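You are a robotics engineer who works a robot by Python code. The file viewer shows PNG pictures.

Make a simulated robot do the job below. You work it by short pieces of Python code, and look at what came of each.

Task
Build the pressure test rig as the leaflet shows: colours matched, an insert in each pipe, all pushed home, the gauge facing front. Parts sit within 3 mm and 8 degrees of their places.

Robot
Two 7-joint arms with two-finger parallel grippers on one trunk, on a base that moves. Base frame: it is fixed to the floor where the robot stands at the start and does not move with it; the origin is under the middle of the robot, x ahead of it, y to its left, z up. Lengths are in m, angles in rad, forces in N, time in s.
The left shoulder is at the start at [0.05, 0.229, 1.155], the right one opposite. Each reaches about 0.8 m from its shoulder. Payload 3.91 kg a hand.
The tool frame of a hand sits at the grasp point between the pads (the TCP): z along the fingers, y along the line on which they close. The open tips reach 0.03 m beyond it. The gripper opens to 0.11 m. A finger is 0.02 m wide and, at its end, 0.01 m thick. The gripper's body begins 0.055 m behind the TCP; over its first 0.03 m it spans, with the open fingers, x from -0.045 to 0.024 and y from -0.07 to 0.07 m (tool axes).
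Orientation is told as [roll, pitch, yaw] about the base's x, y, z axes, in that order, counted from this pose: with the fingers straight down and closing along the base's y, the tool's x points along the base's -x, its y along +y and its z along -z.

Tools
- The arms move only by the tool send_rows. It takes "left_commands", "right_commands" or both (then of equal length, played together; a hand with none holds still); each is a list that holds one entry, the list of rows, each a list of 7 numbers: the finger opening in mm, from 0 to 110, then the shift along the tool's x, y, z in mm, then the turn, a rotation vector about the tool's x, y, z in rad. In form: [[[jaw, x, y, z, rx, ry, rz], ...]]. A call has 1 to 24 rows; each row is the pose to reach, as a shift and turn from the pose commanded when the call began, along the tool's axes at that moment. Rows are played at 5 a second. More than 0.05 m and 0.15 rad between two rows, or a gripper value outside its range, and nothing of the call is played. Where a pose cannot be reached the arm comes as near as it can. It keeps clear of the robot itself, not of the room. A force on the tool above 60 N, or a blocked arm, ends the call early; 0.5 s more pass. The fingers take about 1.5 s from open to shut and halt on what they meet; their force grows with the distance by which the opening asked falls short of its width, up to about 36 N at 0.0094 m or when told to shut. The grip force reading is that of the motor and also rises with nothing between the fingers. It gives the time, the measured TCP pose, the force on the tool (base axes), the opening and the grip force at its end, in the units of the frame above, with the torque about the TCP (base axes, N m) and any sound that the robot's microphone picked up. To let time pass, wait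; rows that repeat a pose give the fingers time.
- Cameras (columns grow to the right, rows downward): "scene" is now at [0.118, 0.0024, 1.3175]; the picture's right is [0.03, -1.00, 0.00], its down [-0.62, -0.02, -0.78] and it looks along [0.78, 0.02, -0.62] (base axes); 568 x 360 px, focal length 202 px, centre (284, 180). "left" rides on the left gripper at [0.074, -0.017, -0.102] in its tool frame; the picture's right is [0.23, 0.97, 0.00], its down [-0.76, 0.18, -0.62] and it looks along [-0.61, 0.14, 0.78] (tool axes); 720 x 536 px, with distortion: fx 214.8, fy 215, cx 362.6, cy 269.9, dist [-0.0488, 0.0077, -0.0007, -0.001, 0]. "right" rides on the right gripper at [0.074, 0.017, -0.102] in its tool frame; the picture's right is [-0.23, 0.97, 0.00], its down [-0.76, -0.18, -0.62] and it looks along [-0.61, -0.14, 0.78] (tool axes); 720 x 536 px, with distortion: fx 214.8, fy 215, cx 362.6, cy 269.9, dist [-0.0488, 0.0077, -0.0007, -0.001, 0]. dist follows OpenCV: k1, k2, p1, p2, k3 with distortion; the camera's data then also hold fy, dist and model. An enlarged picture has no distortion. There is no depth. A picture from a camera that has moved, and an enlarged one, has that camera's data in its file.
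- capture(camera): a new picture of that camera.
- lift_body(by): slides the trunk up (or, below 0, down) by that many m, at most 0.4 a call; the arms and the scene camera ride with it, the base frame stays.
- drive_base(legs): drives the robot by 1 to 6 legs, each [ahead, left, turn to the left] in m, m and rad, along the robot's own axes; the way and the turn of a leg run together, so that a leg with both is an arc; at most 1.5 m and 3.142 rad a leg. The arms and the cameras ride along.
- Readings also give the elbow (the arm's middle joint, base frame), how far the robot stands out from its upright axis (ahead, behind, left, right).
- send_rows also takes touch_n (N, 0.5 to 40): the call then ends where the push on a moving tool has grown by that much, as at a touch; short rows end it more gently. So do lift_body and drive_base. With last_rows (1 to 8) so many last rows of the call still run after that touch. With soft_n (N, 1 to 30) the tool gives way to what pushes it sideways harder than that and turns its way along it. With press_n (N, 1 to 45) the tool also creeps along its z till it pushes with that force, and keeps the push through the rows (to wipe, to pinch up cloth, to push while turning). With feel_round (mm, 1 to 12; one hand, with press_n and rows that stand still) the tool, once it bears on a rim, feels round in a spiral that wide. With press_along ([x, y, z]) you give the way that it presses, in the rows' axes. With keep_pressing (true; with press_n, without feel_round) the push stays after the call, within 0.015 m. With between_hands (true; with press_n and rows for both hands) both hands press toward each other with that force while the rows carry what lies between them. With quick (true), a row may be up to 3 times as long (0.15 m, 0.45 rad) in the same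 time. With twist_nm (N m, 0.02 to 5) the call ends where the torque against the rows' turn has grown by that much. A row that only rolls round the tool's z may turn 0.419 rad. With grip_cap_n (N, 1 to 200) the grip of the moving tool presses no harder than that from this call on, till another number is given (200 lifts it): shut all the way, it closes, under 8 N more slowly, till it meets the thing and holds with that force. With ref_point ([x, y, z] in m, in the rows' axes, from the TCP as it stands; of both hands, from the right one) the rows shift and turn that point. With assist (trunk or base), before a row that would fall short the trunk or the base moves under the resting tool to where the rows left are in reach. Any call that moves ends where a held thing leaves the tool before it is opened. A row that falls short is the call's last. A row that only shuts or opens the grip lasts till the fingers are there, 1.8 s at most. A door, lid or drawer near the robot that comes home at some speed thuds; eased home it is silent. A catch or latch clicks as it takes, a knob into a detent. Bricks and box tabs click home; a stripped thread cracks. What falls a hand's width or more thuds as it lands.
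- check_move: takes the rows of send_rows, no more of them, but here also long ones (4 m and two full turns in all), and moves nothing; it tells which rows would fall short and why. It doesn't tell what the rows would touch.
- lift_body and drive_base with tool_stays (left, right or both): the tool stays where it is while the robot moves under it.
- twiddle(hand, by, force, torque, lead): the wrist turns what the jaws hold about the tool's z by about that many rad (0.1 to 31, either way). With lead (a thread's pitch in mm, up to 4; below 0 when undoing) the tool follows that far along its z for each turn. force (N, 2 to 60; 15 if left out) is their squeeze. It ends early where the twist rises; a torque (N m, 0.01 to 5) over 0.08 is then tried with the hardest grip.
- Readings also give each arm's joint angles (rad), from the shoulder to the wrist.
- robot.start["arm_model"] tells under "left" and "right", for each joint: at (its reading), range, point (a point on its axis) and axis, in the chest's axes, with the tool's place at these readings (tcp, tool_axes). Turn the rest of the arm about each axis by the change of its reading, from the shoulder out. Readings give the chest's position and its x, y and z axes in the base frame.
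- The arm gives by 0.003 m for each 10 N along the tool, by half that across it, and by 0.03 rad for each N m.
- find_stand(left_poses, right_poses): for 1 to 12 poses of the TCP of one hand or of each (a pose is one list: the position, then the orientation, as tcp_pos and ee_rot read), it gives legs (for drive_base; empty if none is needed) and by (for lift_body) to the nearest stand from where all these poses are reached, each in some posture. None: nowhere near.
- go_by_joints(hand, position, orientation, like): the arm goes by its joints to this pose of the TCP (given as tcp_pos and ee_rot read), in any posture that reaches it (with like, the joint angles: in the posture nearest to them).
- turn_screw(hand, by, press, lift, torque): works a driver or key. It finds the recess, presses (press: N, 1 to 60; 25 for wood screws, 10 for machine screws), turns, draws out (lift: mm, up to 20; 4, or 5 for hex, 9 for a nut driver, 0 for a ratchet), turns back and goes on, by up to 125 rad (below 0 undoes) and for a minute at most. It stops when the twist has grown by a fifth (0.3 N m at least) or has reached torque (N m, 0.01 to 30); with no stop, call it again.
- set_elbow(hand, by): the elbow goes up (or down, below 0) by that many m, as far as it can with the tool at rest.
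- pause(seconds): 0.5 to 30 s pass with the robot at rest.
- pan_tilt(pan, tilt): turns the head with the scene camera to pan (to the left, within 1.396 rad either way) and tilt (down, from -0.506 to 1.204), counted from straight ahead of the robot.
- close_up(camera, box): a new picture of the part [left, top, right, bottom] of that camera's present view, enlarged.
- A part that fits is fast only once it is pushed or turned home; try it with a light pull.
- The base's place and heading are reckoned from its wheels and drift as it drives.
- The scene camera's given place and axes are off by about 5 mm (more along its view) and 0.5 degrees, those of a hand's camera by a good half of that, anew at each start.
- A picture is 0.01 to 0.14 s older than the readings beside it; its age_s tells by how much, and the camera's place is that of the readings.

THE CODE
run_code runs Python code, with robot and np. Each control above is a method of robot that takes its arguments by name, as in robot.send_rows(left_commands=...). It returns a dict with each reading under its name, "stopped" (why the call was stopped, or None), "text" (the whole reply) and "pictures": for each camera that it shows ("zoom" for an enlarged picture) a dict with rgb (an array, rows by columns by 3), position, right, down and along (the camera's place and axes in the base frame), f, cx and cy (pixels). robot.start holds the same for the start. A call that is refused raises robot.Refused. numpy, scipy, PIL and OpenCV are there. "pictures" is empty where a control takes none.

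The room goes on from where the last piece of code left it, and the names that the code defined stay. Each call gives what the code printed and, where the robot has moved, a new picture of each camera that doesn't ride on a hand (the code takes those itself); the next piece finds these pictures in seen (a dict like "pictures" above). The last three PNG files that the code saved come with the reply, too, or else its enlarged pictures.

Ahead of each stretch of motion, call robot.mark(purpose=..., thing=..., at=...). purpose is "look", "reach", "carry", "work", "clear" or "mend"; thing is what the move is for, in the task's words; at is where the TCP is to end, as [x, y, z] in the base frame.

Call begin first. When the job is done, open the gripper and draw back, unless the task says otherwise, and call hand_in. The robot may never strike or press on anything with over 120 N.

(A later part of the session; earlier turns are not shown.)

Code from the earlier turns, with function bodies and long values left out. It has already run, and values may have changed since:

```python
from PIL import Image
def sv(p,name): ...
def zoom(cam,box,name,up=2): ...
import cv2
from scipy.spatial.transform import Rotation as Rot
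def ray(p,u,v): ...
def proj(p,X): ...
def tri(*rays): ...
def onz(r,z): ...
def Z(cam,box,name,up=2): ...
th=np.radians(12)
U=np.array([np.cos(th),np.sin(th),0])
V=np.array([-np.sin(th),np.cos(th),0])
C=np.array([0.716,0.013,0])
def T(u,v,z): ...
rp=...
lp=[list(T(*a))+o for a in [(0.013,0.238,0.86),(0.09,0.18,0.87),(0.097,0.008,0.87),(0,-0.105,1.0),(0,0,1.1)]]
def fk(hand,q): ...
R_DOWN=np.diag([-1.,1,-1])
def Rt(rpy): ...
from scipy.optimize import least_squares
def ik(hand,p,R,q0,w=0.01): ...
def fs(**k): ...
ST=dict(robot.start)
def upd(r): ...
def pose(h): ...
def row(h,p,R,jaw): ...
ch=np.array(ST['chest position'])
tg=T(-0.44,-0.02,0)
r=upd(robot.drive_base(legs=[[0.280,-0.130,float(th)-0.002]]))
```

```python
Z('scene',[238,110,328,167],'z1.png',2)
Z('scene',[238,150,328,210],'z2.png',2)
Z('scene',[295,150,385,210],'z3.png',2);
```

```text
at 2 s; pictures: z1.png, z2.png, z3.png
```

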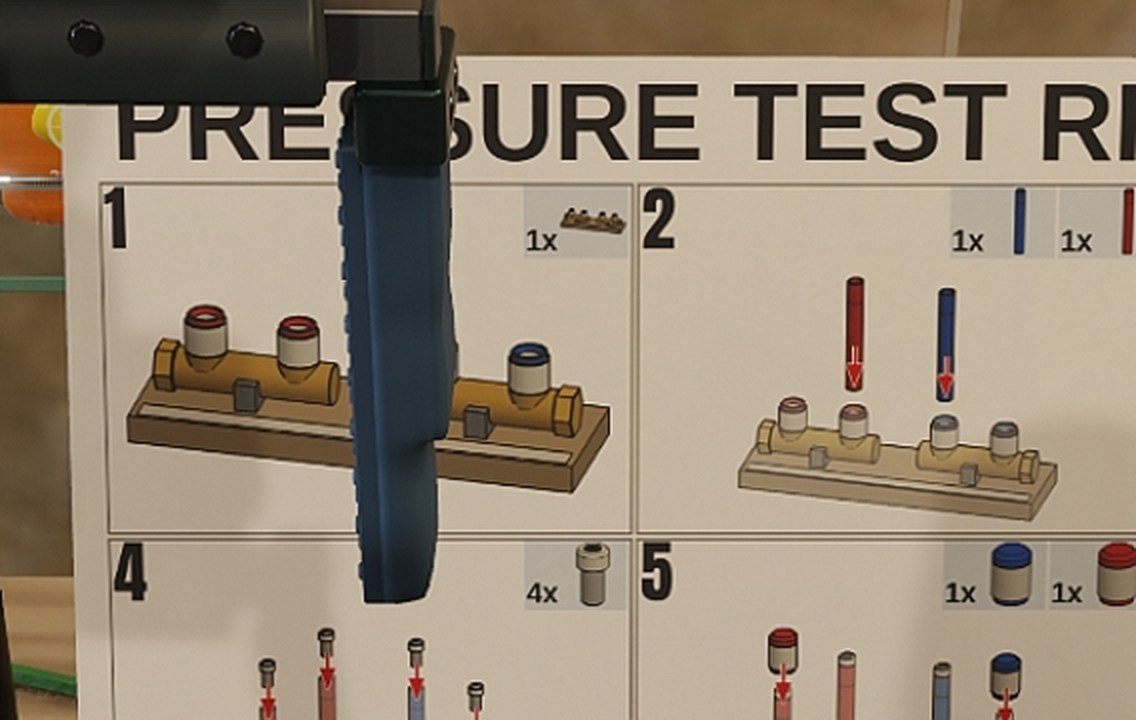

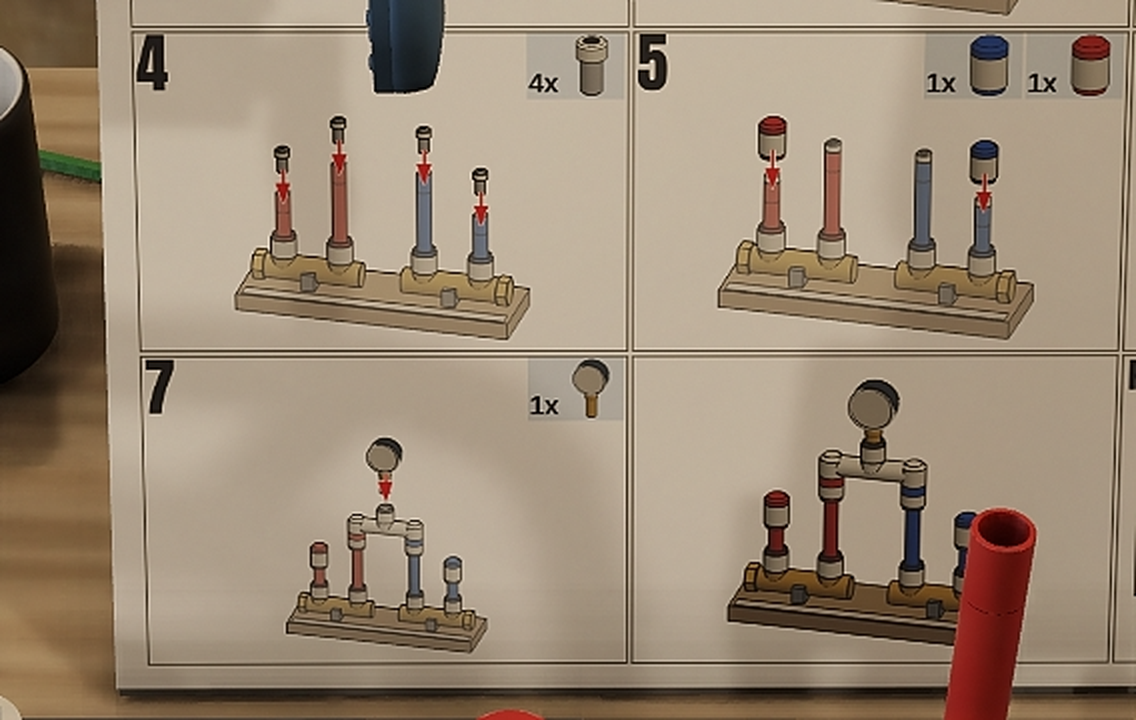

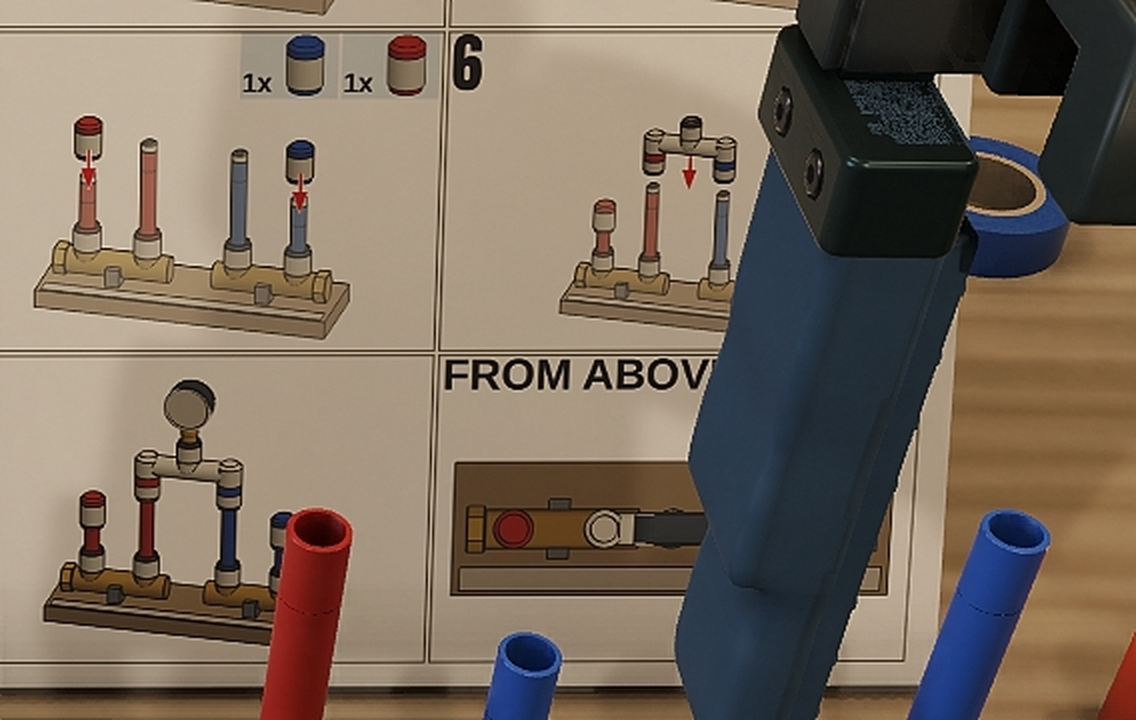

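```python
R1=robot.capture(camera='right')['pictures']['right']; sv(R1,'r.png')
Lc=robot.capture(camera='left')['pictures']['left']; sv(Lc,'l.png')
S2=Z('scene',[180,185,420,310],'z1.png',2)
```

```text
at 2 s; pictures: r.png, l.png, z1.png
```

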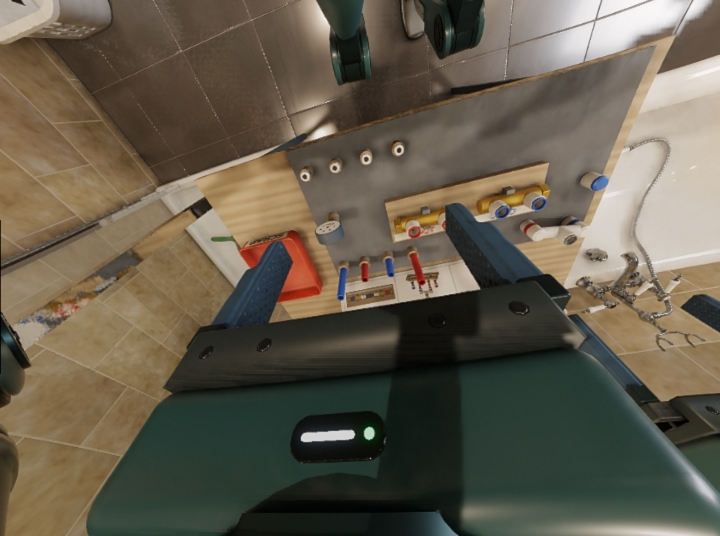

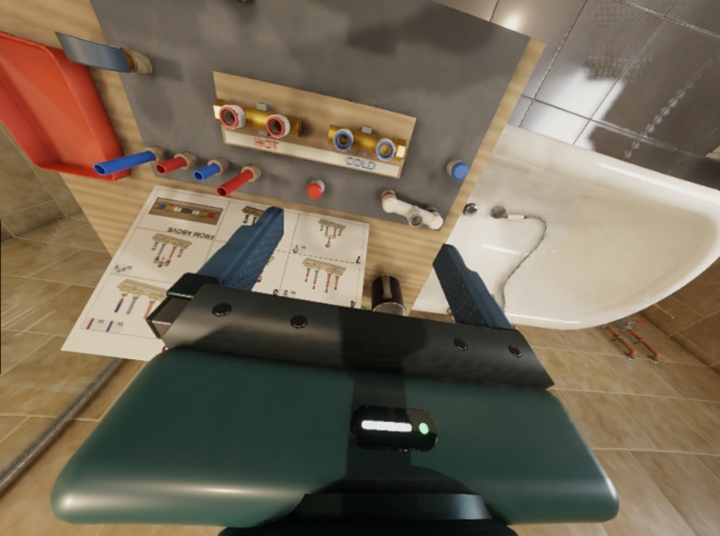

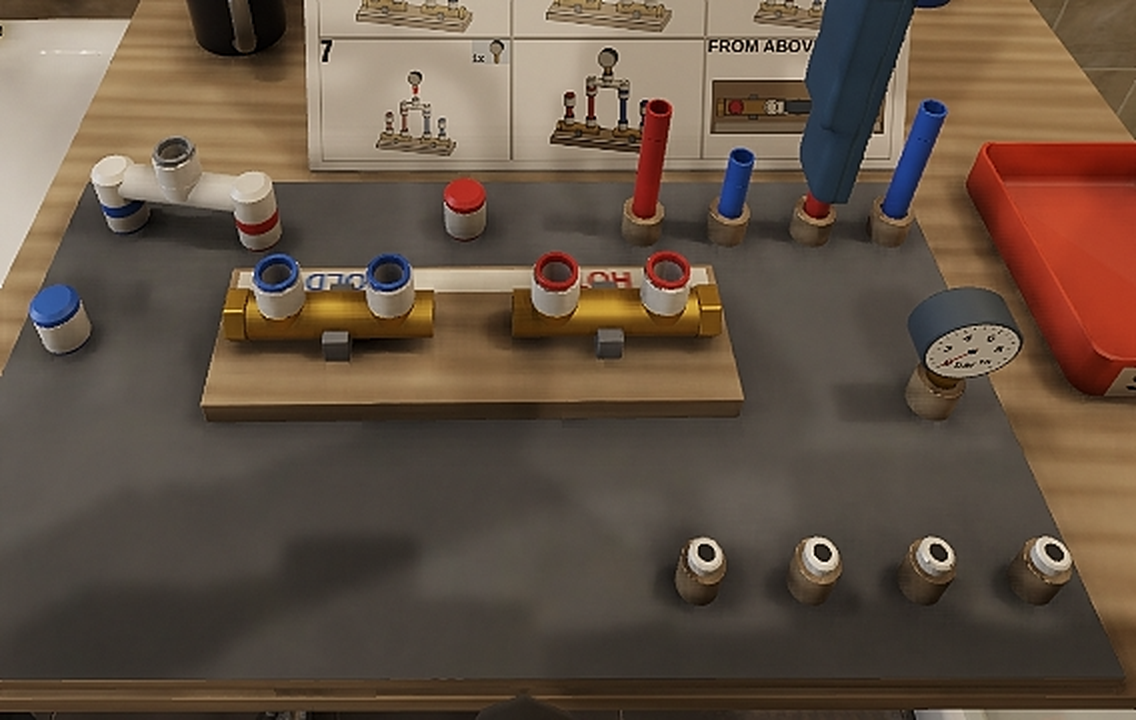

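```python
from scipy.ndimage import map_coordinates, gaussian_filter
CUR={}
def cap(cam):
    CUR[cam]=dict(robot.capture(camera=cam)['pictures'][cam]); return CUR[cam]
def zat(cam,X,half=0.025,name=None,up=1,minw=None):
    p=CUR[cam]; H,W=p['rgb'].shape[:2]
    uv=proj(p,X)[0]
    pts=proj(p,np.array(X)+half*np.array([[1,0,0],[-1,0,0],[0,1,0],[0,-1,0],[0,0,1],[0,0,-1]]))
    hh=max(np.abs(pts-uv).max(),H/12 if minw is None else minw); hw=hh*W/H
    cx=np.clip(uv[0],hw,W-hw);cy=np.clip(uv[1],hh,H-hh)
    return Z(cam,[float(cx-hw),float(cy-hh),float(cx+hw),float(cy+hh)],name,up)
def rect(p,X,half=0.018,res=0.0001,ax=None):
    n=int(half/res); g=np.arange(-n,n+1)*res
    a,b=ax if ax is not None else (-V,-U)
    P=np.array(X)+g[None,:,None]*a+g[:,None,None]*b
    uv=proj(p,P.reshape(-1,3)).reshape(len(g),len(g),2).astype('float32')
    return cv2.remap(np.asarray(p['rgb']).astype('uint8'),uv[...,0],uv[...,1],cv2.INTER_CUBIC),n,a,b
def chan(im,mode):
    f=im.astype(float)
    if mode=='red': return f[...,0]-(f[...,1]+f[...,2])/2
    if mode=='blue': return f[...,2]-(f[...,1]+f[...,0])/2
    return f.mean(2)
def fitc(p,X,r,mode='gray',sign=1,search=0.008,dr=0.0008,arc=None,ax=None,res=0.0001):
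    """circle in plane through X; sign=+1: channel rises outward"""
    im,n,a,b=rect(p,X,half=r+search+0.003,res=res,ax=ax)
    g=gaussian_filter(chan(im,mode),2.0)
    gy,gx=np.gradient(g)
    t=np.linspace(0,2*np.pi,90,endpoint=False) if arc is None else np.radians(np.linspace(arc[0],arc[1],70))
    c,s=np.cos(t),np.sin(t)
    best=(-1e9,)
    S=np.arange(-search/res,search/res+1,3)
    cx,cy=np.meshgrid(n+S,n+S)
    for rr in np.arange((r-dr)/res,(r+dr)/res+.1,2):
        xx=np.clip(np.round(cx[...,None]+rr*c).astype(int),0,2*n);yy=np.clip(np.round(cy[...,None]+rr*s).astype(int),0,2*n)
        v=sign*(gx[yy,xx]*c+gy[yy,xx]*s); sc=(np.sign(v)*np.sqrt(np.abs(v))).mean(-1)
        i=np.unravel_index(sc.argmax(),sc.shape)
        if sc[i]>best[0]: best=(sc[i],cx[i],cy[i],rr)
    x=np.array(best[1:],float)
    for it in range(2):
        d=np.arange(-5,5.01,.25); rr=x[2]+d
        xx=x[0]+c[:,None]*rr;yy=x[1]+s[:,None]*rr
        v=sign*(map_coordinates(gx,[yy,xx],order=1)*c[:,None]+map_coordinates(gy,[yy,xx],order=1)*s[:,None])
        k=v.argmax(1);w=v.max(1);ok=(k>0)&(k<len(d)-1)&(w>0.15*np.percentile(w,80))
        ex=xx[np.arange(len(t)),k][ok];ey=yy[np.arange(len(t)),k][ok]
        so=least_squares(lambda q:np.hypot(ex-q[0],ey-q[1])-q[2],x,loss='cauchy',f_scale=0.7);x=so.x
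    Xc=np.array(X)+(x[0]-n)*res*a+(x[1]-n)*res*b
    vis=im.copy()
    for tt in np.linspace(0,2*np.pi,24,endpoint=False): cv2.circle(vis,(int(round(x[0]+x[2]*np.cos(tt))),int(round(x[1]+x[2]*np.sin(tt)))),1,(0,255,0),-1)
    return Xc,x[2]*res,np.median(np.abs(so.fun))*res,vis
def montage(ims,name,cols=6,sz=240):
    rows=(len(ims)+cols-1)//cols; M=np.zeros((rows*sz,cols*sz,3),'uint8')
    for i,(t,im) in enumerate(ims):
        q=cv2.resize(im,(sz,sz),interpolation=cv2.INTER_AREA); cv2.putText(q,t,(3,14),0,0.5,(255,255,0),1)
        M[i//cols*sz:(i//cols+1)*sz,i%cols*sz:(i%cols+1)*sz]=q
    Image.fromarray(M).save(name)
for c_ in('scene','left','right'): cap(c_)
rough={'bo':[(S2,276,271),(Lc,386,148),(R1,538,202)],'bi':[(S2,388,271),(Lc,343,139),(R1,502,211)],'ri':[(S2,556,270),(Lc,275,125)],'ro':[(S2,668,269),(Lc,229,116),(R1,414,232)],
'LR':[(S2,659,107),(Lc,221,191),(R1,422,281)],'SB':[(S2,741,157),(Lc,198,176),(R1,391,274)],'SR':[(Lc,160,168),(R1,365,278)],'LB':[(S2,933,108),(Lc,99,169),(R1,341,297)],
'i1':[(S2,706,552),(R1,399,150)],'i2':[(S2,822,552),(R1,366,158)],'i3':[(S2,937,551),(R1,336,167)],'i4':[(S2,1052,551),(R1,306,176)],
'rcap':[(S2,464,191),(Lc,314,191)],'bcap':[(S2,53,301),(Lc,459,171),(R1,600,182)],'brT':[(S2,173,151),(Lc,415,221),(R1,571,238)],'brR':[(S2,253,184),(Lc,389,205)],'brB':[(S2,111,167),(Lc,436,223)]}
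PT={}
def uvz(X): return np.array([(X-C)@U,(X-C)@V,X[2]])
for k,v in rough.items():
    X,e=tri(*[ray(*a) for a in v]); PT[k]=X; print(k,X,uvz(X),np.round(e,4))
ims=[]
ZZ={}
for k in rough:
    for cam in('scene','left','right'):
        uv=proj(CUR[cam],PT[k])[0]
        if uv[1]<5: continue
        ZZ[k,cam]=zat(cam,PT[k]); ims.append((k+' '+cam,rect(ZZ[k,cam],PT[k],0.022)[0]))
montage(ims[:24],'m1.png');montage(ims[24:],'m2.png')
```

```text
bo [0.6904 0.1146 0.8981] [-0.0039  0.1047  0.8981] [0.0024 0.001  0.002 ]
bi [0.7051 0.0562 0.8986] [-0.0016  0.0445  0.8986] [0.0017 0.0008 0.0013]
ri [ 0.7252 -0.031   0.9022] [-0.0001 -0.045   0.9022] [0.0007 0.0007]
ro [ 0.7421 -0.0906  0.8982] [ 0.004  -0.1068  0.8982] [0.0018 0.0013 0.002 ]
LR [ 0.8258 -0.0736  0.9391] [ 0.0894 -0.1075  0.9391] [0.0021 0.0015 0.0012]
SB [ 0.8399 -0.1271  0.8978] [ 0.092  -0.1628  0.8978] [0.0028 0.0016 0.0013]
SR [ 0.8507 -0.1826  0.8981] [ 0.0911 -0.2193  0.8981] [0.0006 0.0006]
LB [ 0.8619 -0.2293  0.9401] [ 0.0923 -0.2674  0.9401] [0.0026 0.0011 0.0016]
i1 [ 0.6175 -0.1227  0.8564] [-0.1246 -0.1122  0.8564] [0.0004 0.0004]
i2 [ 0.6284 -0.1752  0.8583] [-0.1248 -0.1658  0.8583] [0.0013 0.0013]
i3 [ 0.6397 -0.2253  0.8616] [-0.1242 -0.2172  0.8616] [0.0007 0.0007]
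i4 [ 0.653  -0.2778  0.8593] [-0.1221 -0.2714  0.8593] [0.001 0.001]
rcap [0.802 0.04  0.865] [0.0897 0.0086 0.865 ] [0.0014 0.0014]
bcap [0.6705 0.2493 0.8564] [0.0047 0.2406 0.8564] [0.0024 0.0014 0.0014]
brT [0.7651 0.2157 0.8948] [0.0902 0.1881 0.8948] [0.0013 0.0029 0.0021]
brR [0.7664 0.1658 0.8769] [0.081  0.139  0.8769] [0.0015 0.0015]
brB [0.7604 0.2613 0.8748] [0.095  0.2337 0.8748] [0.001 0.001]
at 2 s; pictures: m1.png, m2.png
```

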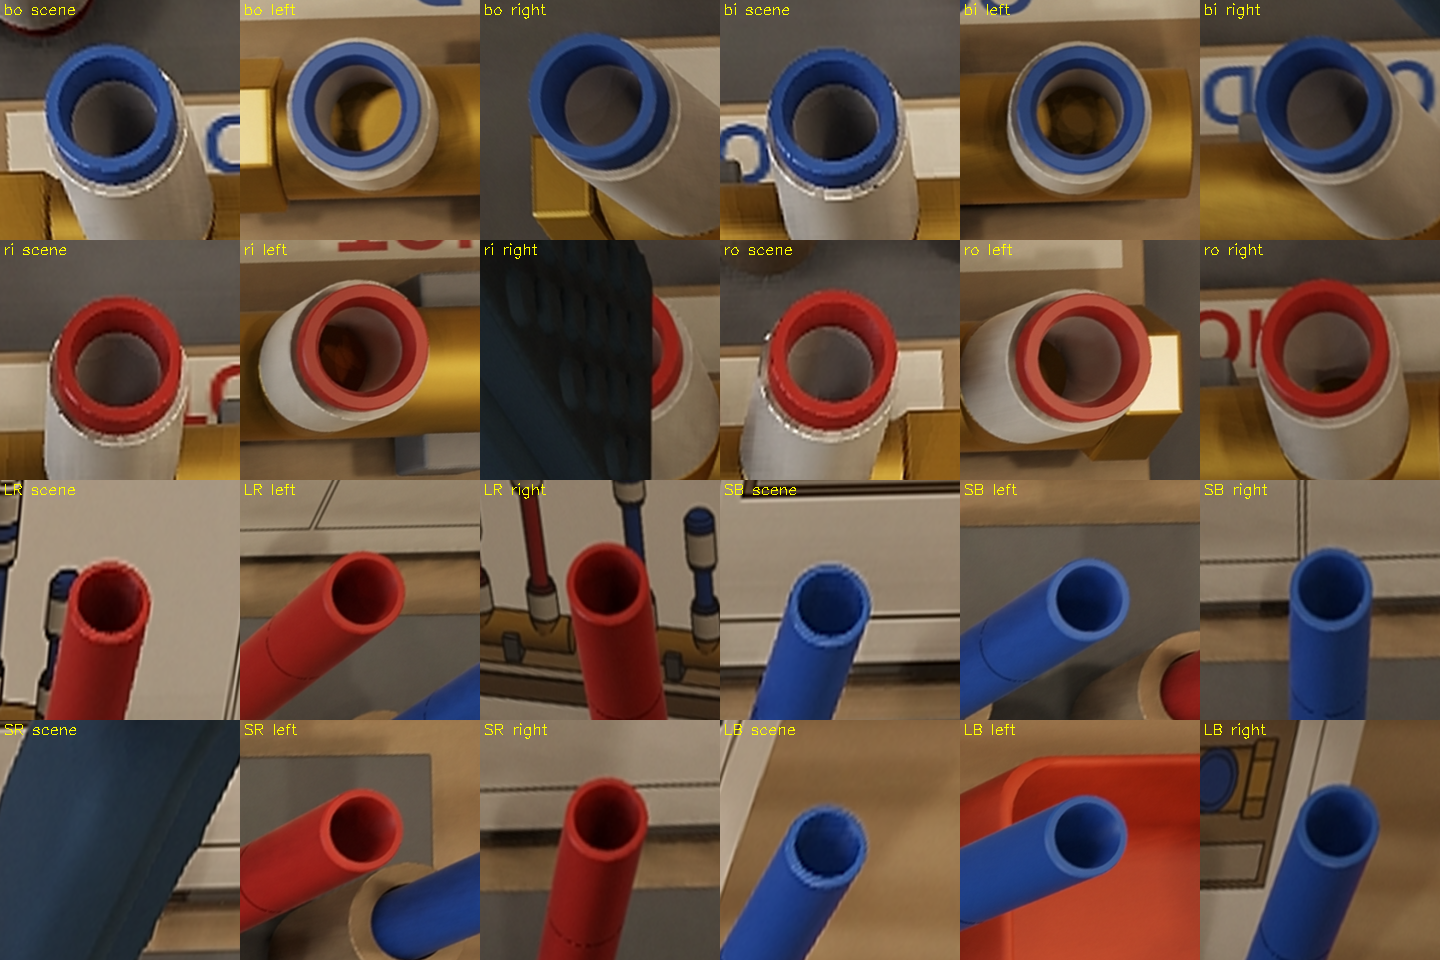

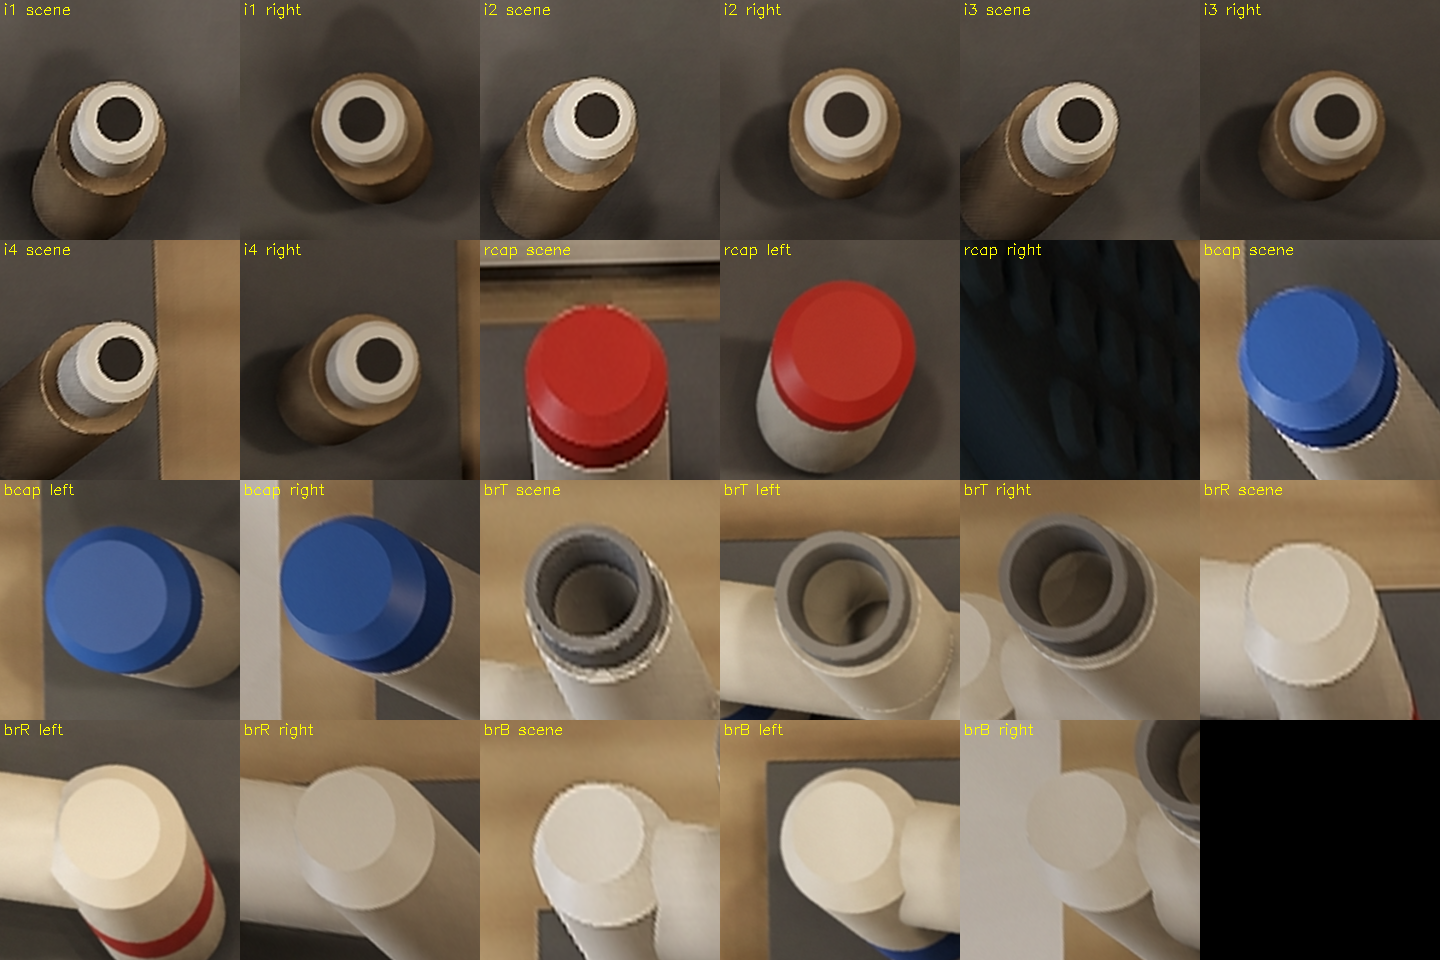

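```python
def fitm(p,X,radii,search=0.005,res=0.0001,ax=None,scl=0.06,mask=None):
    """concentric circles; radii=[(r,sign)], sign 0 = any colour edge"""
    rmax=max(r for r,_ in radii)
    im,n,a,b=rect(p,X,half=rmax+search+0.003,res=res,ax=ax)
    f=np.log(im.astype(float)+25)
    G=[np.gradient(gaussian_filter(f[...,i],1.8)) for i in range(3)]
    gy=np.stack([g[0] for g in G],-1);gx=np.stack([g[1] for g in G],-1)
    t=np.linspace(0,2*np.pi,72,endpoint=False);c,s=np.cos(t),np.sin(t)
    def val(gx_,gy_,c,s,sign):
        rad=gx_*c[...,None]+gy_*s[...,None]; tan=-gx_*s[...,None]+gy_*c[...,None]
        v=np.linalg.norm(rad,axis=-1) if sign==0 else sign*rad.mean(-1)*1.7
        return np.maximum(v-np.linalg.norm(tan,axis=-1),0)
    S=np.arange(-search/res,search/res+1,2);cx,cy=np.meshgrid(n+S,n+S);best=(-1,)
    for k in np.linspace(1-scl,1+scl,7):
        sc=0
        for r,sg in radii:
            xx=np.clip(np.round(cx[...,None]+k*r/res*c).astype(int),0,2*n);yy=np.clip(np.round(cy[...,None]+k*r/res*s).astype(int),0,2*n)
            sc=sc+np.minimum(val(gx[yy,xx],gy[yy,xx],c,s,sg),0.03).mean(-1)
        i=np.unravel_index(sc.argmax(),sc.shape)
        if sc[i]>best[0]: best=(sc[i],cx[i],cy[i],k)
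    x=np.array([best[1],best[2]]+[best[3]*r/res for r,_ in radii],float)
    for it in range(2):
        E=[]
        for j,(r,sg) in enumerate(radii):
            d=np.arange(-4,4.01,.25);rr=x[2+j]+d
            xx=x[0]+c[:,None]*rr;yy=x[1]+s[:,None]*rr
            ax_=np.stack([map_coordinates(gx[...,i],[yy,xx],order=1) for i in range(3)],-1);ay_=np.stack([map_coordinates(gy[...,i],[yy,xx],order=1) for i in range(3)],-1)
            v=val(ax_,ay_,c[:,None]+0*d,s[:,None]+0*d,sg);kk=v.argmax(1);w=v.max(1);ok=(kk>0)&(kk<len(d)-1)&(w>0.004)
            E.append((xx[np.arange(72),kk][ok],yy[np.arange(72),kk][ok]))
        so=least_squares(lambda q:np.concatenate([np.hypot(ex-q[0],ey-q[1])-q[2+j] for j,(ex,ey) in enumerate(E)]+[0.1*(q[2:]-x[2:])]),x,loss='cauchy',f_scale=0.8);x=so.x
    Xc=np.array(X)+(x[0]-n)*res*a+(x[1]-n)*res*b
    vis=im.copy()
    for r in x[2:]:
      for tt in np.linspace(0,2*np.pi,20,endpoint=False): cv2.circle(vis,(int(round(x[0]+r*np.cos(tt))),int(round(x[1]+r*np.sin(tt)))),1,(0,255,0),-1)
    return Xc,x[2:]*res,best[0]/len(radii),vis
SOCK=[(0.00875,0),(0.0115,0)];PIPE=[(0.0057,1),(0.0075,0)];INS=[(0.0042,1)];CAP=[(0.0102,0)];BRE=[(0.0092,0)]
KIND=dict(bo=SOCK,bi=SOCK,ri=SOCK,ro=SOCK,LR=PIPE,SB=PIPE,SR=PIPE,LB=PIPE,i1=INS,i2=INS,i3=INS,i4=INS,rcap=CAP,bcap=CAP,brT=[(0.0087,0),(0.0115,0)],brR=BRE,brB=BRE)
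OBS=[];ims=[]
def addobs(k,cam,p,Xc,vid,sig=0.0005):
    OBS.append(dict(k=k,cam=cam,vid=vid,pos=np.array(p['position'],float),A=camA(p),X=np.array(Xc),sig=sig))
def camA(p):
    A=np.stack([p['right'],p['down'],p['along']],1); u_,_,v_=np.linalg.svd(A); return u_@v_
for (k,cam),p in ZZ.items():
    if (k,cam) in [('ri','right'),('SR','scene'),('rcap','right')]: continue
    Xc,rr,sc,vis=fitm(p,PT[k],KIND[k]); ims.append((f'{k} {cam} '+' '.join(f'{x*1000:.2f}' for x in rr),vis)); addobs(k,cam,p,Xc,cam+'0')
montage(ims[:24],'m1.png');montage(ims[24:],'m2.png')
```

```text
at 2 s; pictures: m1.png, m2.png
```

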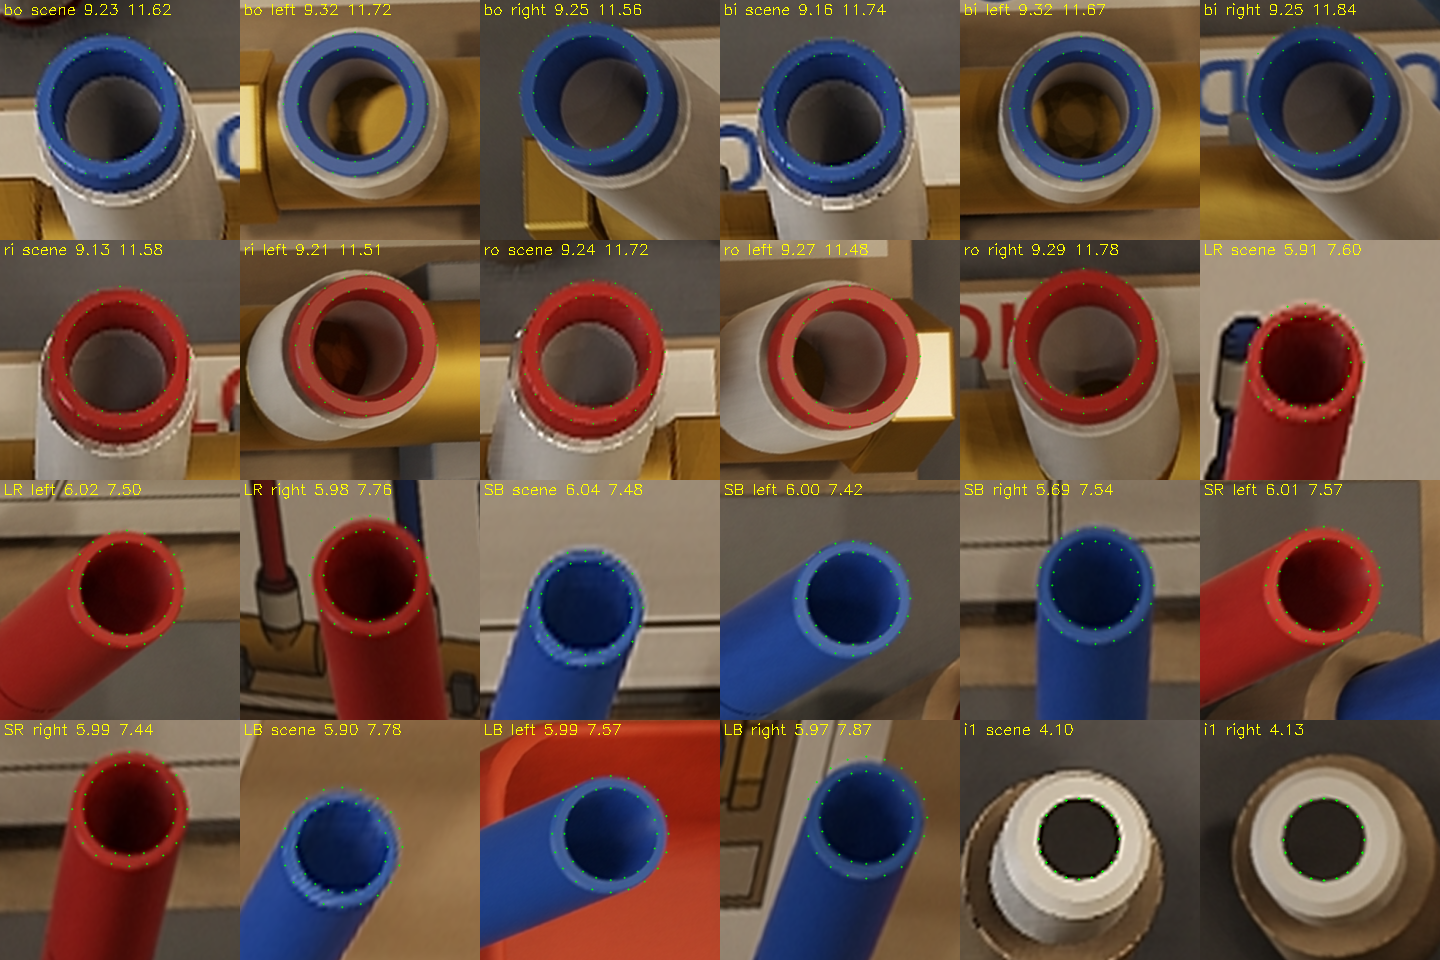

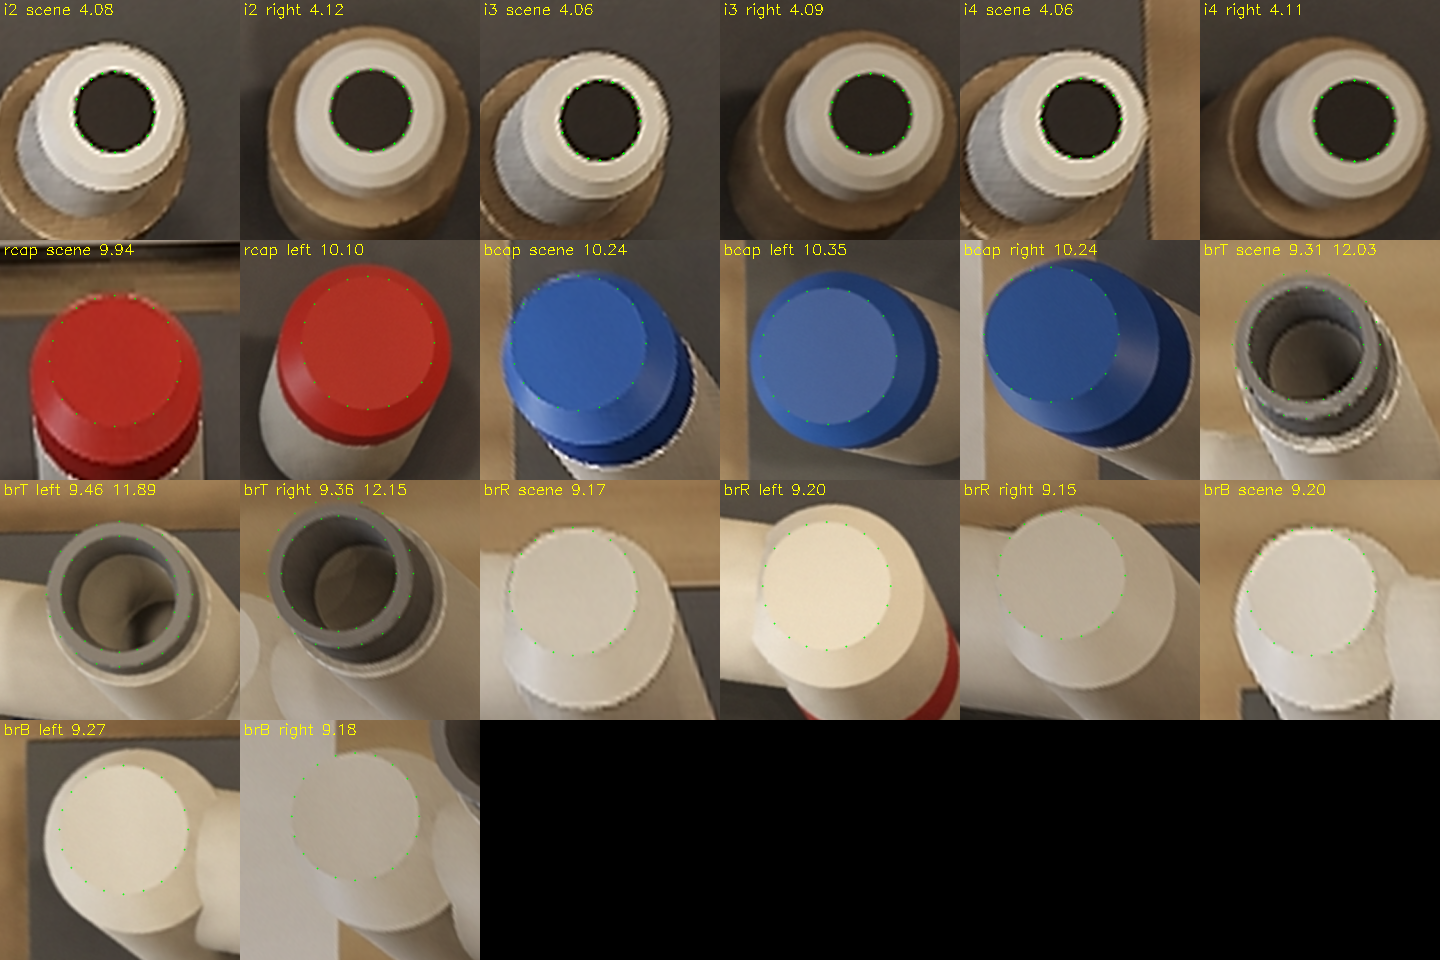

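```python
SOCK[:]=[(0.0092,0),(0.0116,0)];PIPE[:]=[(0.006,1),(0.0075,0)];INS[:]=[(0.0041,1)]
CAL={c:np.zeros(6) for c in('scene','left','right')}
LEVEL=[['bo','bi','ri','ro'],['i1','i2','i3','i4'],['LR','LB'],['SB','SR'],['rcap','bcap'],['brR','brB']]
EXTRA=[]
def BA(verbose=True,vs=(0.0003,0.001)):
    ks=sorted({o['k'] for o in OBS});vids=sorted({o['vid'] for o in OBS});cams=['scene','left','right']
    ki=np.array([ks.index(o['k']) for o in OBS]);vi=np.array([vids.index(o['vid']) for o in OBS]);ci=np.array([cams.index(o['cam']) for o in OBS])
    pos=np.array([o['pos'] for o in OBS]);A=np.array([o['A'] for o in OBS]);Xo=np.array([o['X'] for o in OBS]);sg=np.array([o['sig'] for o in OBS])
    d=np.einsum('nij,ni->nj',A,Xo-pos);d/=np.linalg.norm(d,axis=1)[:,None]
    e1=np.cross(d,[0,1,0]);e1/=np.linalg.norm(e1,axis=1)[:,None];e2=np.cross(d,e1)
    x0=np.r_[np.concatenate([CAL[c] for c in cams]),np.zeros(6*len(vids)),np.concatenate([PT[k] for k in ks])]
    pri=np.r_[[.003,.003,.005,.006,.006,.006],[.002,.002,.003,.004,.004,.004]*2,([vs[0]]*3+[vs[1]]*3)*len(vids)]
    n0=len(pri)
    def f(x,raw=False):
        cal=x[:18].reshape(3,6)[ci]+x[18:n0].reshape(-1,6)[vi];P=x[n0:].reshape(-1,3)
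        q=np.einsum('nij,ni->nj',A,P[ki]-pos)-cal[:,:3];q=Rot.from_rotvec(-cal[:,3:]).apply(q)
        e=np.stack([(q*e1).sum(1),(q*e2).sum(1)],1)
        if raw: return e
        ex=[]
        for g in LEVEL:
            g=[ks.index(k) for k in g if k in ks]
            if len(g)>1: ex+=list((P[g,2]-P[g,2].mean())/0.0001)
        D={k:P[i] for i,k in enumerate(ks)};CC={c:x[6*i:6*i+6] for i,c in enumerate(cams)}
        for fn in EXTRA: ex+=list(np.atleast_1d(fn(D,CC)))
        return np.r_[(e/sg[:,None]).ravel(),x[:n0]/pri,ex]
    s=least_squares(f,x0,loss='soft_l1',f_scale=2,x_scale=1e-3)
    cov=np.linalg.pinv(s.jac.T@s.jac);sd=np.sqrt(np.diag(cov))
    for i,c in enumerate(cams): CAL[c]=s.x[6*i:6*i+6]
    for i,k in enumerate(ks): PT[k]=s.x[n0+3*i:n0+3*i+3]
    e=f(s.x,True)
    if verbose:
        for i,c in enumerate(cams): print(c,np.round(CAL[c]*1000,1),np.round(sd[6*i:6*i+6]*1000,1))
        for i,k in enumerate(ks):
            if verbose is True or k in verbose: print(k,PT[k],np.round(uvz(PT[k])*1000,1),np.round(sd[n0+3*i:n0+3*i+3]*1000,1),np.round(np.linalg.norm(e[ki==i],axis=1)*1000,1))
        print('rms',np.sqrt((e**2).mean())*1000)
for o_ in OBS: o_['sig']=0.0002
BA()
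for a,b in [('bo','bi'),('bi','ri'),('ri','ro'),('brR','brB')]: print(a,b,np.linalg.norm(PT[a]-PT[b]))
d=PT['bo']-PT['ro'];print(np.degrees(np.arctan2(-d[0],d[1])))
```

```text
scene [-1.9 -1.  -0.2  2.8  7.4  0.1] [1.6 1.7 2.6 3.1 2.9 2.2]
left [-0.7  0.2 -0.3  2.2  0.4 -2.5] [1.6 1.7 2.2 3.4 2.3 2.6]
right [-0.2 -0.7  0.5 -0.7  4.   1.3] [1.8 1.5 2.  2.8 2.6 2.4]
LB [ 0.8625 -0.23    0.9422] [  92.8 -268.2  942.2] [3.7 2.5 4. ] [0.  0.1 0.1]
LR [ 0.826  -0.0739  0.9422] [  89.6 -107.9  942.2] [3.3 1.6 4. ] [0. 0. 0.]
SB [ 0.8385 -0.1276  0.9018] [  90.6 -163.   901.8] [3.5 1.8 4.4] [0.1 0.1 0.1]
SR [ 0.8511 -0.1813  0.9019] [  91.8 -218.2  901.9] [3.7 2.2 4.4] [0. 0.]
bcap [0.6696 0.2439 0.868 ] [  2.6 235.5 868. ] [2.3 3.8 4.8] [0. 0. 0.]
bi [0.706  0.0552 0.9042] [ -1.   43.4 904.2] [2.4 2.  4.3] [0. 0. 0.]
bo [0.6917 0.1136 0.9042] [ -2.8 103.4 904.2] [2.3 2.5 4.3] [0. 0. 0.]
brB [0.7585 0.2548 0.8838] [ 91.8 227.7 883.8] [3.  3.9 4.7] [0. 0. 0.]
brR [0.7652 0.1649 0.8838] [ 79.7 138.3 883.8] [3.  3.  4.7] [0. 0. 0.]
brT [0.7617 0.2098 0.9059] [ 85.7 183.  905.9] [2.9 3.4 4.5] [0. 0. 0.]
i1 [ 0.6161 -0.1229  0.8647] [-126.  -112.2  864.7] [2.  1.6 4.6] [0. 0.]
i2 [ 0.6281 -0.1747  0.8647] [-125.  -165.3  864.7] [2.  2.  4.6] [0. 0.]
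i3 [ 0.6402 -0.2263  0.8647] [-123.9 -218.3  864.7] [2.1 2.4 4.6] [0. 0.]
i4 [ 0.6522 -0.278   0.8647] [-122.9 -271.4  864.7] [2.2 2.8 4.6] [0. 0.]
rcap [0.8033 0.0384 0.868 ] [ 90.7   6.7 868. ] [3.3 2.  4.8] [0.1 0. ]
ri [ 0.7274 -0.0324  0.9042] [  1.7 -46.8 904.2] [2.5 1.6 4.3] [0.1 0.1]
ro [ 0.7417 -0.0908  0.9042] [   3.5 -106.9  904.2] [2.6 1.6 4.3] [0. 0. 0.]
rms 0.03429002706122684
bo bi 0.060066480237778164
bi ri 0.09021048141426165
ri ro 0.06010462936537684
brR brB 0.09018841911161904
13.732590709080261
at 2 s; pictures: none, as the robot has not moved
```

```python
EXTRA[:]=[lambda D,CC:[(np.linalg.norm(D[a]-D[b])-L)/0.00005 for a,b,L in [('bo','bi',.06),('bi','ri',.09),('ri','ro',.06),('brR','brB',.09)]]]
BA(['bo','LB','i1'])
def cor(p,cam):
    q=dict(p);A=camA(p);c=CAL[cam]
    q['position']=np.array(p['position'])+A@c[:3];A2=A@Rot.from_rotvec(c[3:]).as_matrix()
    q['right'],q['down'],q['along']=A2.T;return q
G1=Z('scene',[345,180,415,270],'z1.png',2)
G2=Z('right',[300,195,440,305],'z2.png',1.5)
G3=Z('left',[45,20,265,205],'z3.png',1.5)
```

```text
scene [-1.8 -1.1  0.1  2.9  7.3  0.1] [1.6 1.7 2.  3.1 2.8 2.2]
left [-0.9  0.1 -0.5  2.3  0.5 -2.4] [1.4 1.5 2.  3.2 2.3 2.5]
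right [-0.  -0.7  0.5 -0.7  4.1  1.3] [1.4 1.5 2.  2.8 2.5 2.4]
LB [ 0.8619 -0.2297  0.9428] [  92.3 -267.7  942.8] [1.9 1.7 1.9] [0.  0.1 0.1]
bo [0.6915 0.1133 0.9049] [ -3.1 103.2 904.9] [1.9 1.5 1.8] [0.1 0.  0. ]
i1 [ 0.616  -0.1228  0.8654] [-126.1 -112.   865.4] [1.9 1.5 1.9] [0. 0.]
rms 0.034029966803075365
at 2 s; pictures: z1.png, z2.png, z3.png
```

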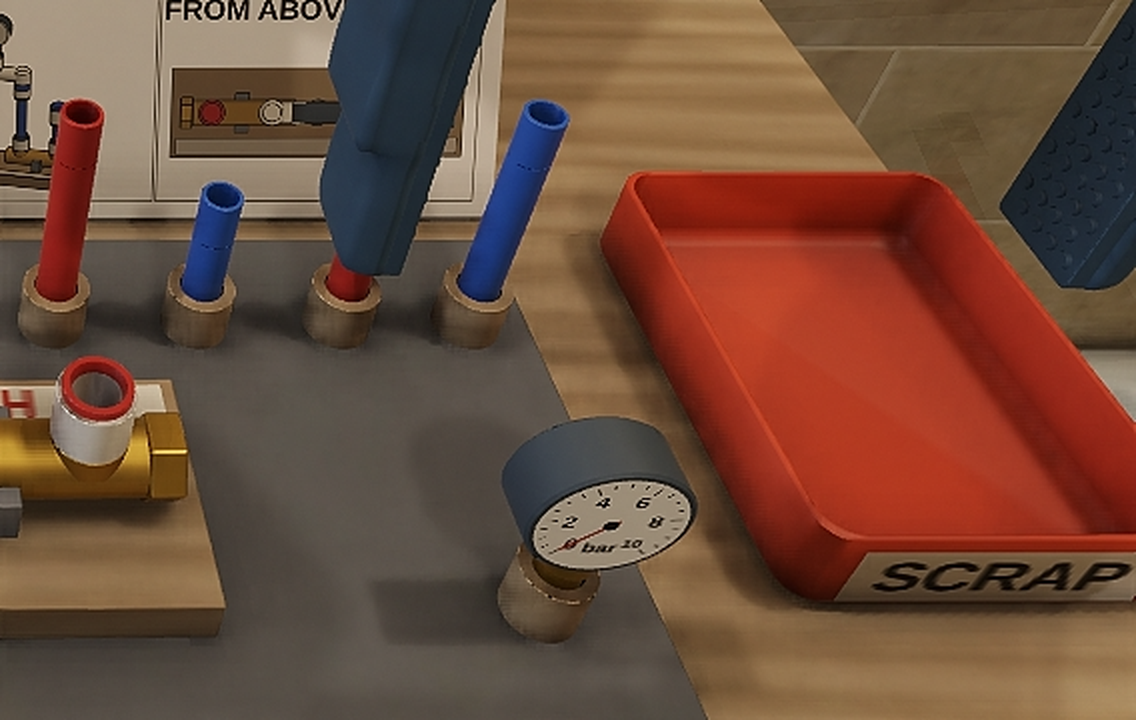

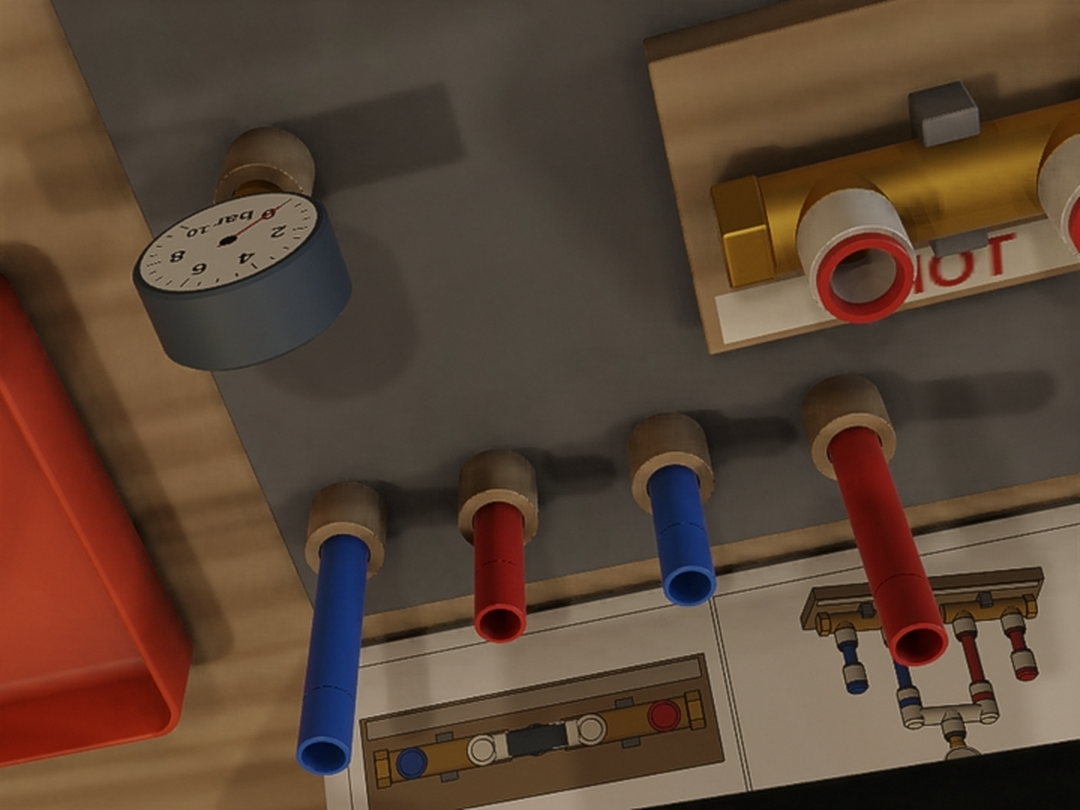

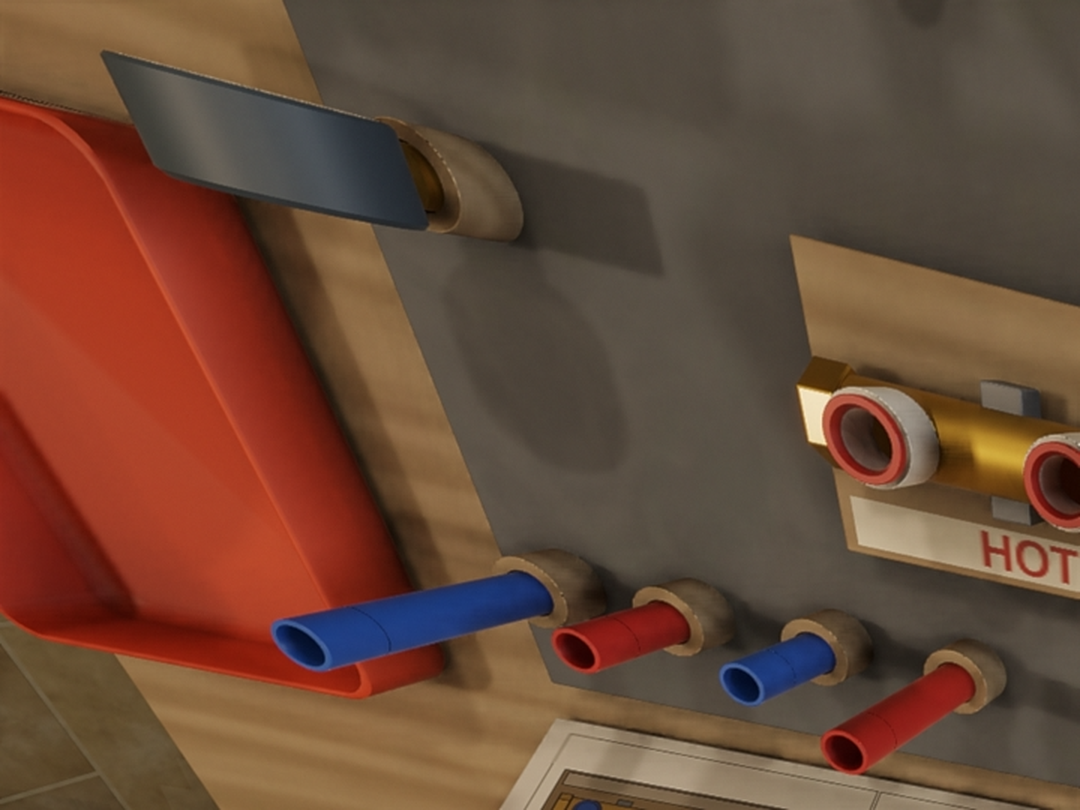

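```python
g1,g2,g3=cor(G1,'scene'),cor(G2,'right'),cor(G3,'left');s2=cor(S2,'scene');lc=cor(Lc,'left');sc=cor(CUR['scene'],'scene')
def pr(n,*a):
    X,e=tri(*[ray(*q) for q in a]);print(n,X,np.round(uvz(X)*1000,1),np.round(np.array(e)*1000,1));return X
pr('matFR',(g1,491,240),(g3,552,681))
pr('boardNR top',(g1,225,607),(g3,790,235),(g2,649,64))
pr('boardNR bot',(g1,220,636),(g2,643,40))
pr('boardFR top',(g1,173,380),(g3,849,548),(g2,710,354))
pr('leafBR',(g1,494,217),(g3,557,719))
pr('leafTR',(sc,376.5,114.5),(lc,61,350))
pr('gaugeC',(g1,612,526),(g2,229,240))
def zonaxis(p,uv,X):
    o,d=ray(p,*uv);t=((X[:2]-o[:2])@d[:2])/(d[:2]@d[:2]);return o+t*d
print('mark LB',zonaxis(g1,(527,168),PT['LB']-0.0075*np.array([.96,-.27,0])))
print('holder bottom',zonaxis(g1,(470,348),PT['LB']-0.0125*np.array([.96,-.27,0])),'top',zonaxis(g1,(472,314),PT['LB']-0.0125*np.array([.96,-.27,0])))
print(uvz(onz(ray(sc,245,207),0.824)))
```

```text
matFR [ 0.9107 -0.2442  0.8319] [ 137.  -292.   831.9] [0.5 0.5]
boardNR top [ 0.7075 -0.1399  0.85  ] [ -40.1 -147.8  850. ] [0. 0. 0.]
boardNR bot [ 0.7065 -0.1405  0.8355] [ -41.2 -148.2  835.5] [0.3 0.3]
boardFR top [ 0.7938 -0.1189  0.8504] [  48.7 -145.2  850.4] [0.6 0.6 0.2]
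leafBR [ 0.9335 -0.2499  0.8242] [ 158.1 -302.4  824.2] [0.1 0.1]
leafTR [ 1.0804 -0.2145  1.0849] [ 309.1 -298.3 1084.9] [0.1 0.1]
gaugeC [ 0.7302 -0.2447  0.8969] [ -39.7 -255.   896.9] [0.1 0.1]
mark LB [ 0.8547 -0.2277  0.923 ]
holder bottom [ 0.8485 -0.2303  0.8345] top [ 0.8498 -0.2268  0.8516]
[0.1495 0.1211 0.824 ]
at 2 s; pictures: none, as the robot has not moved
```

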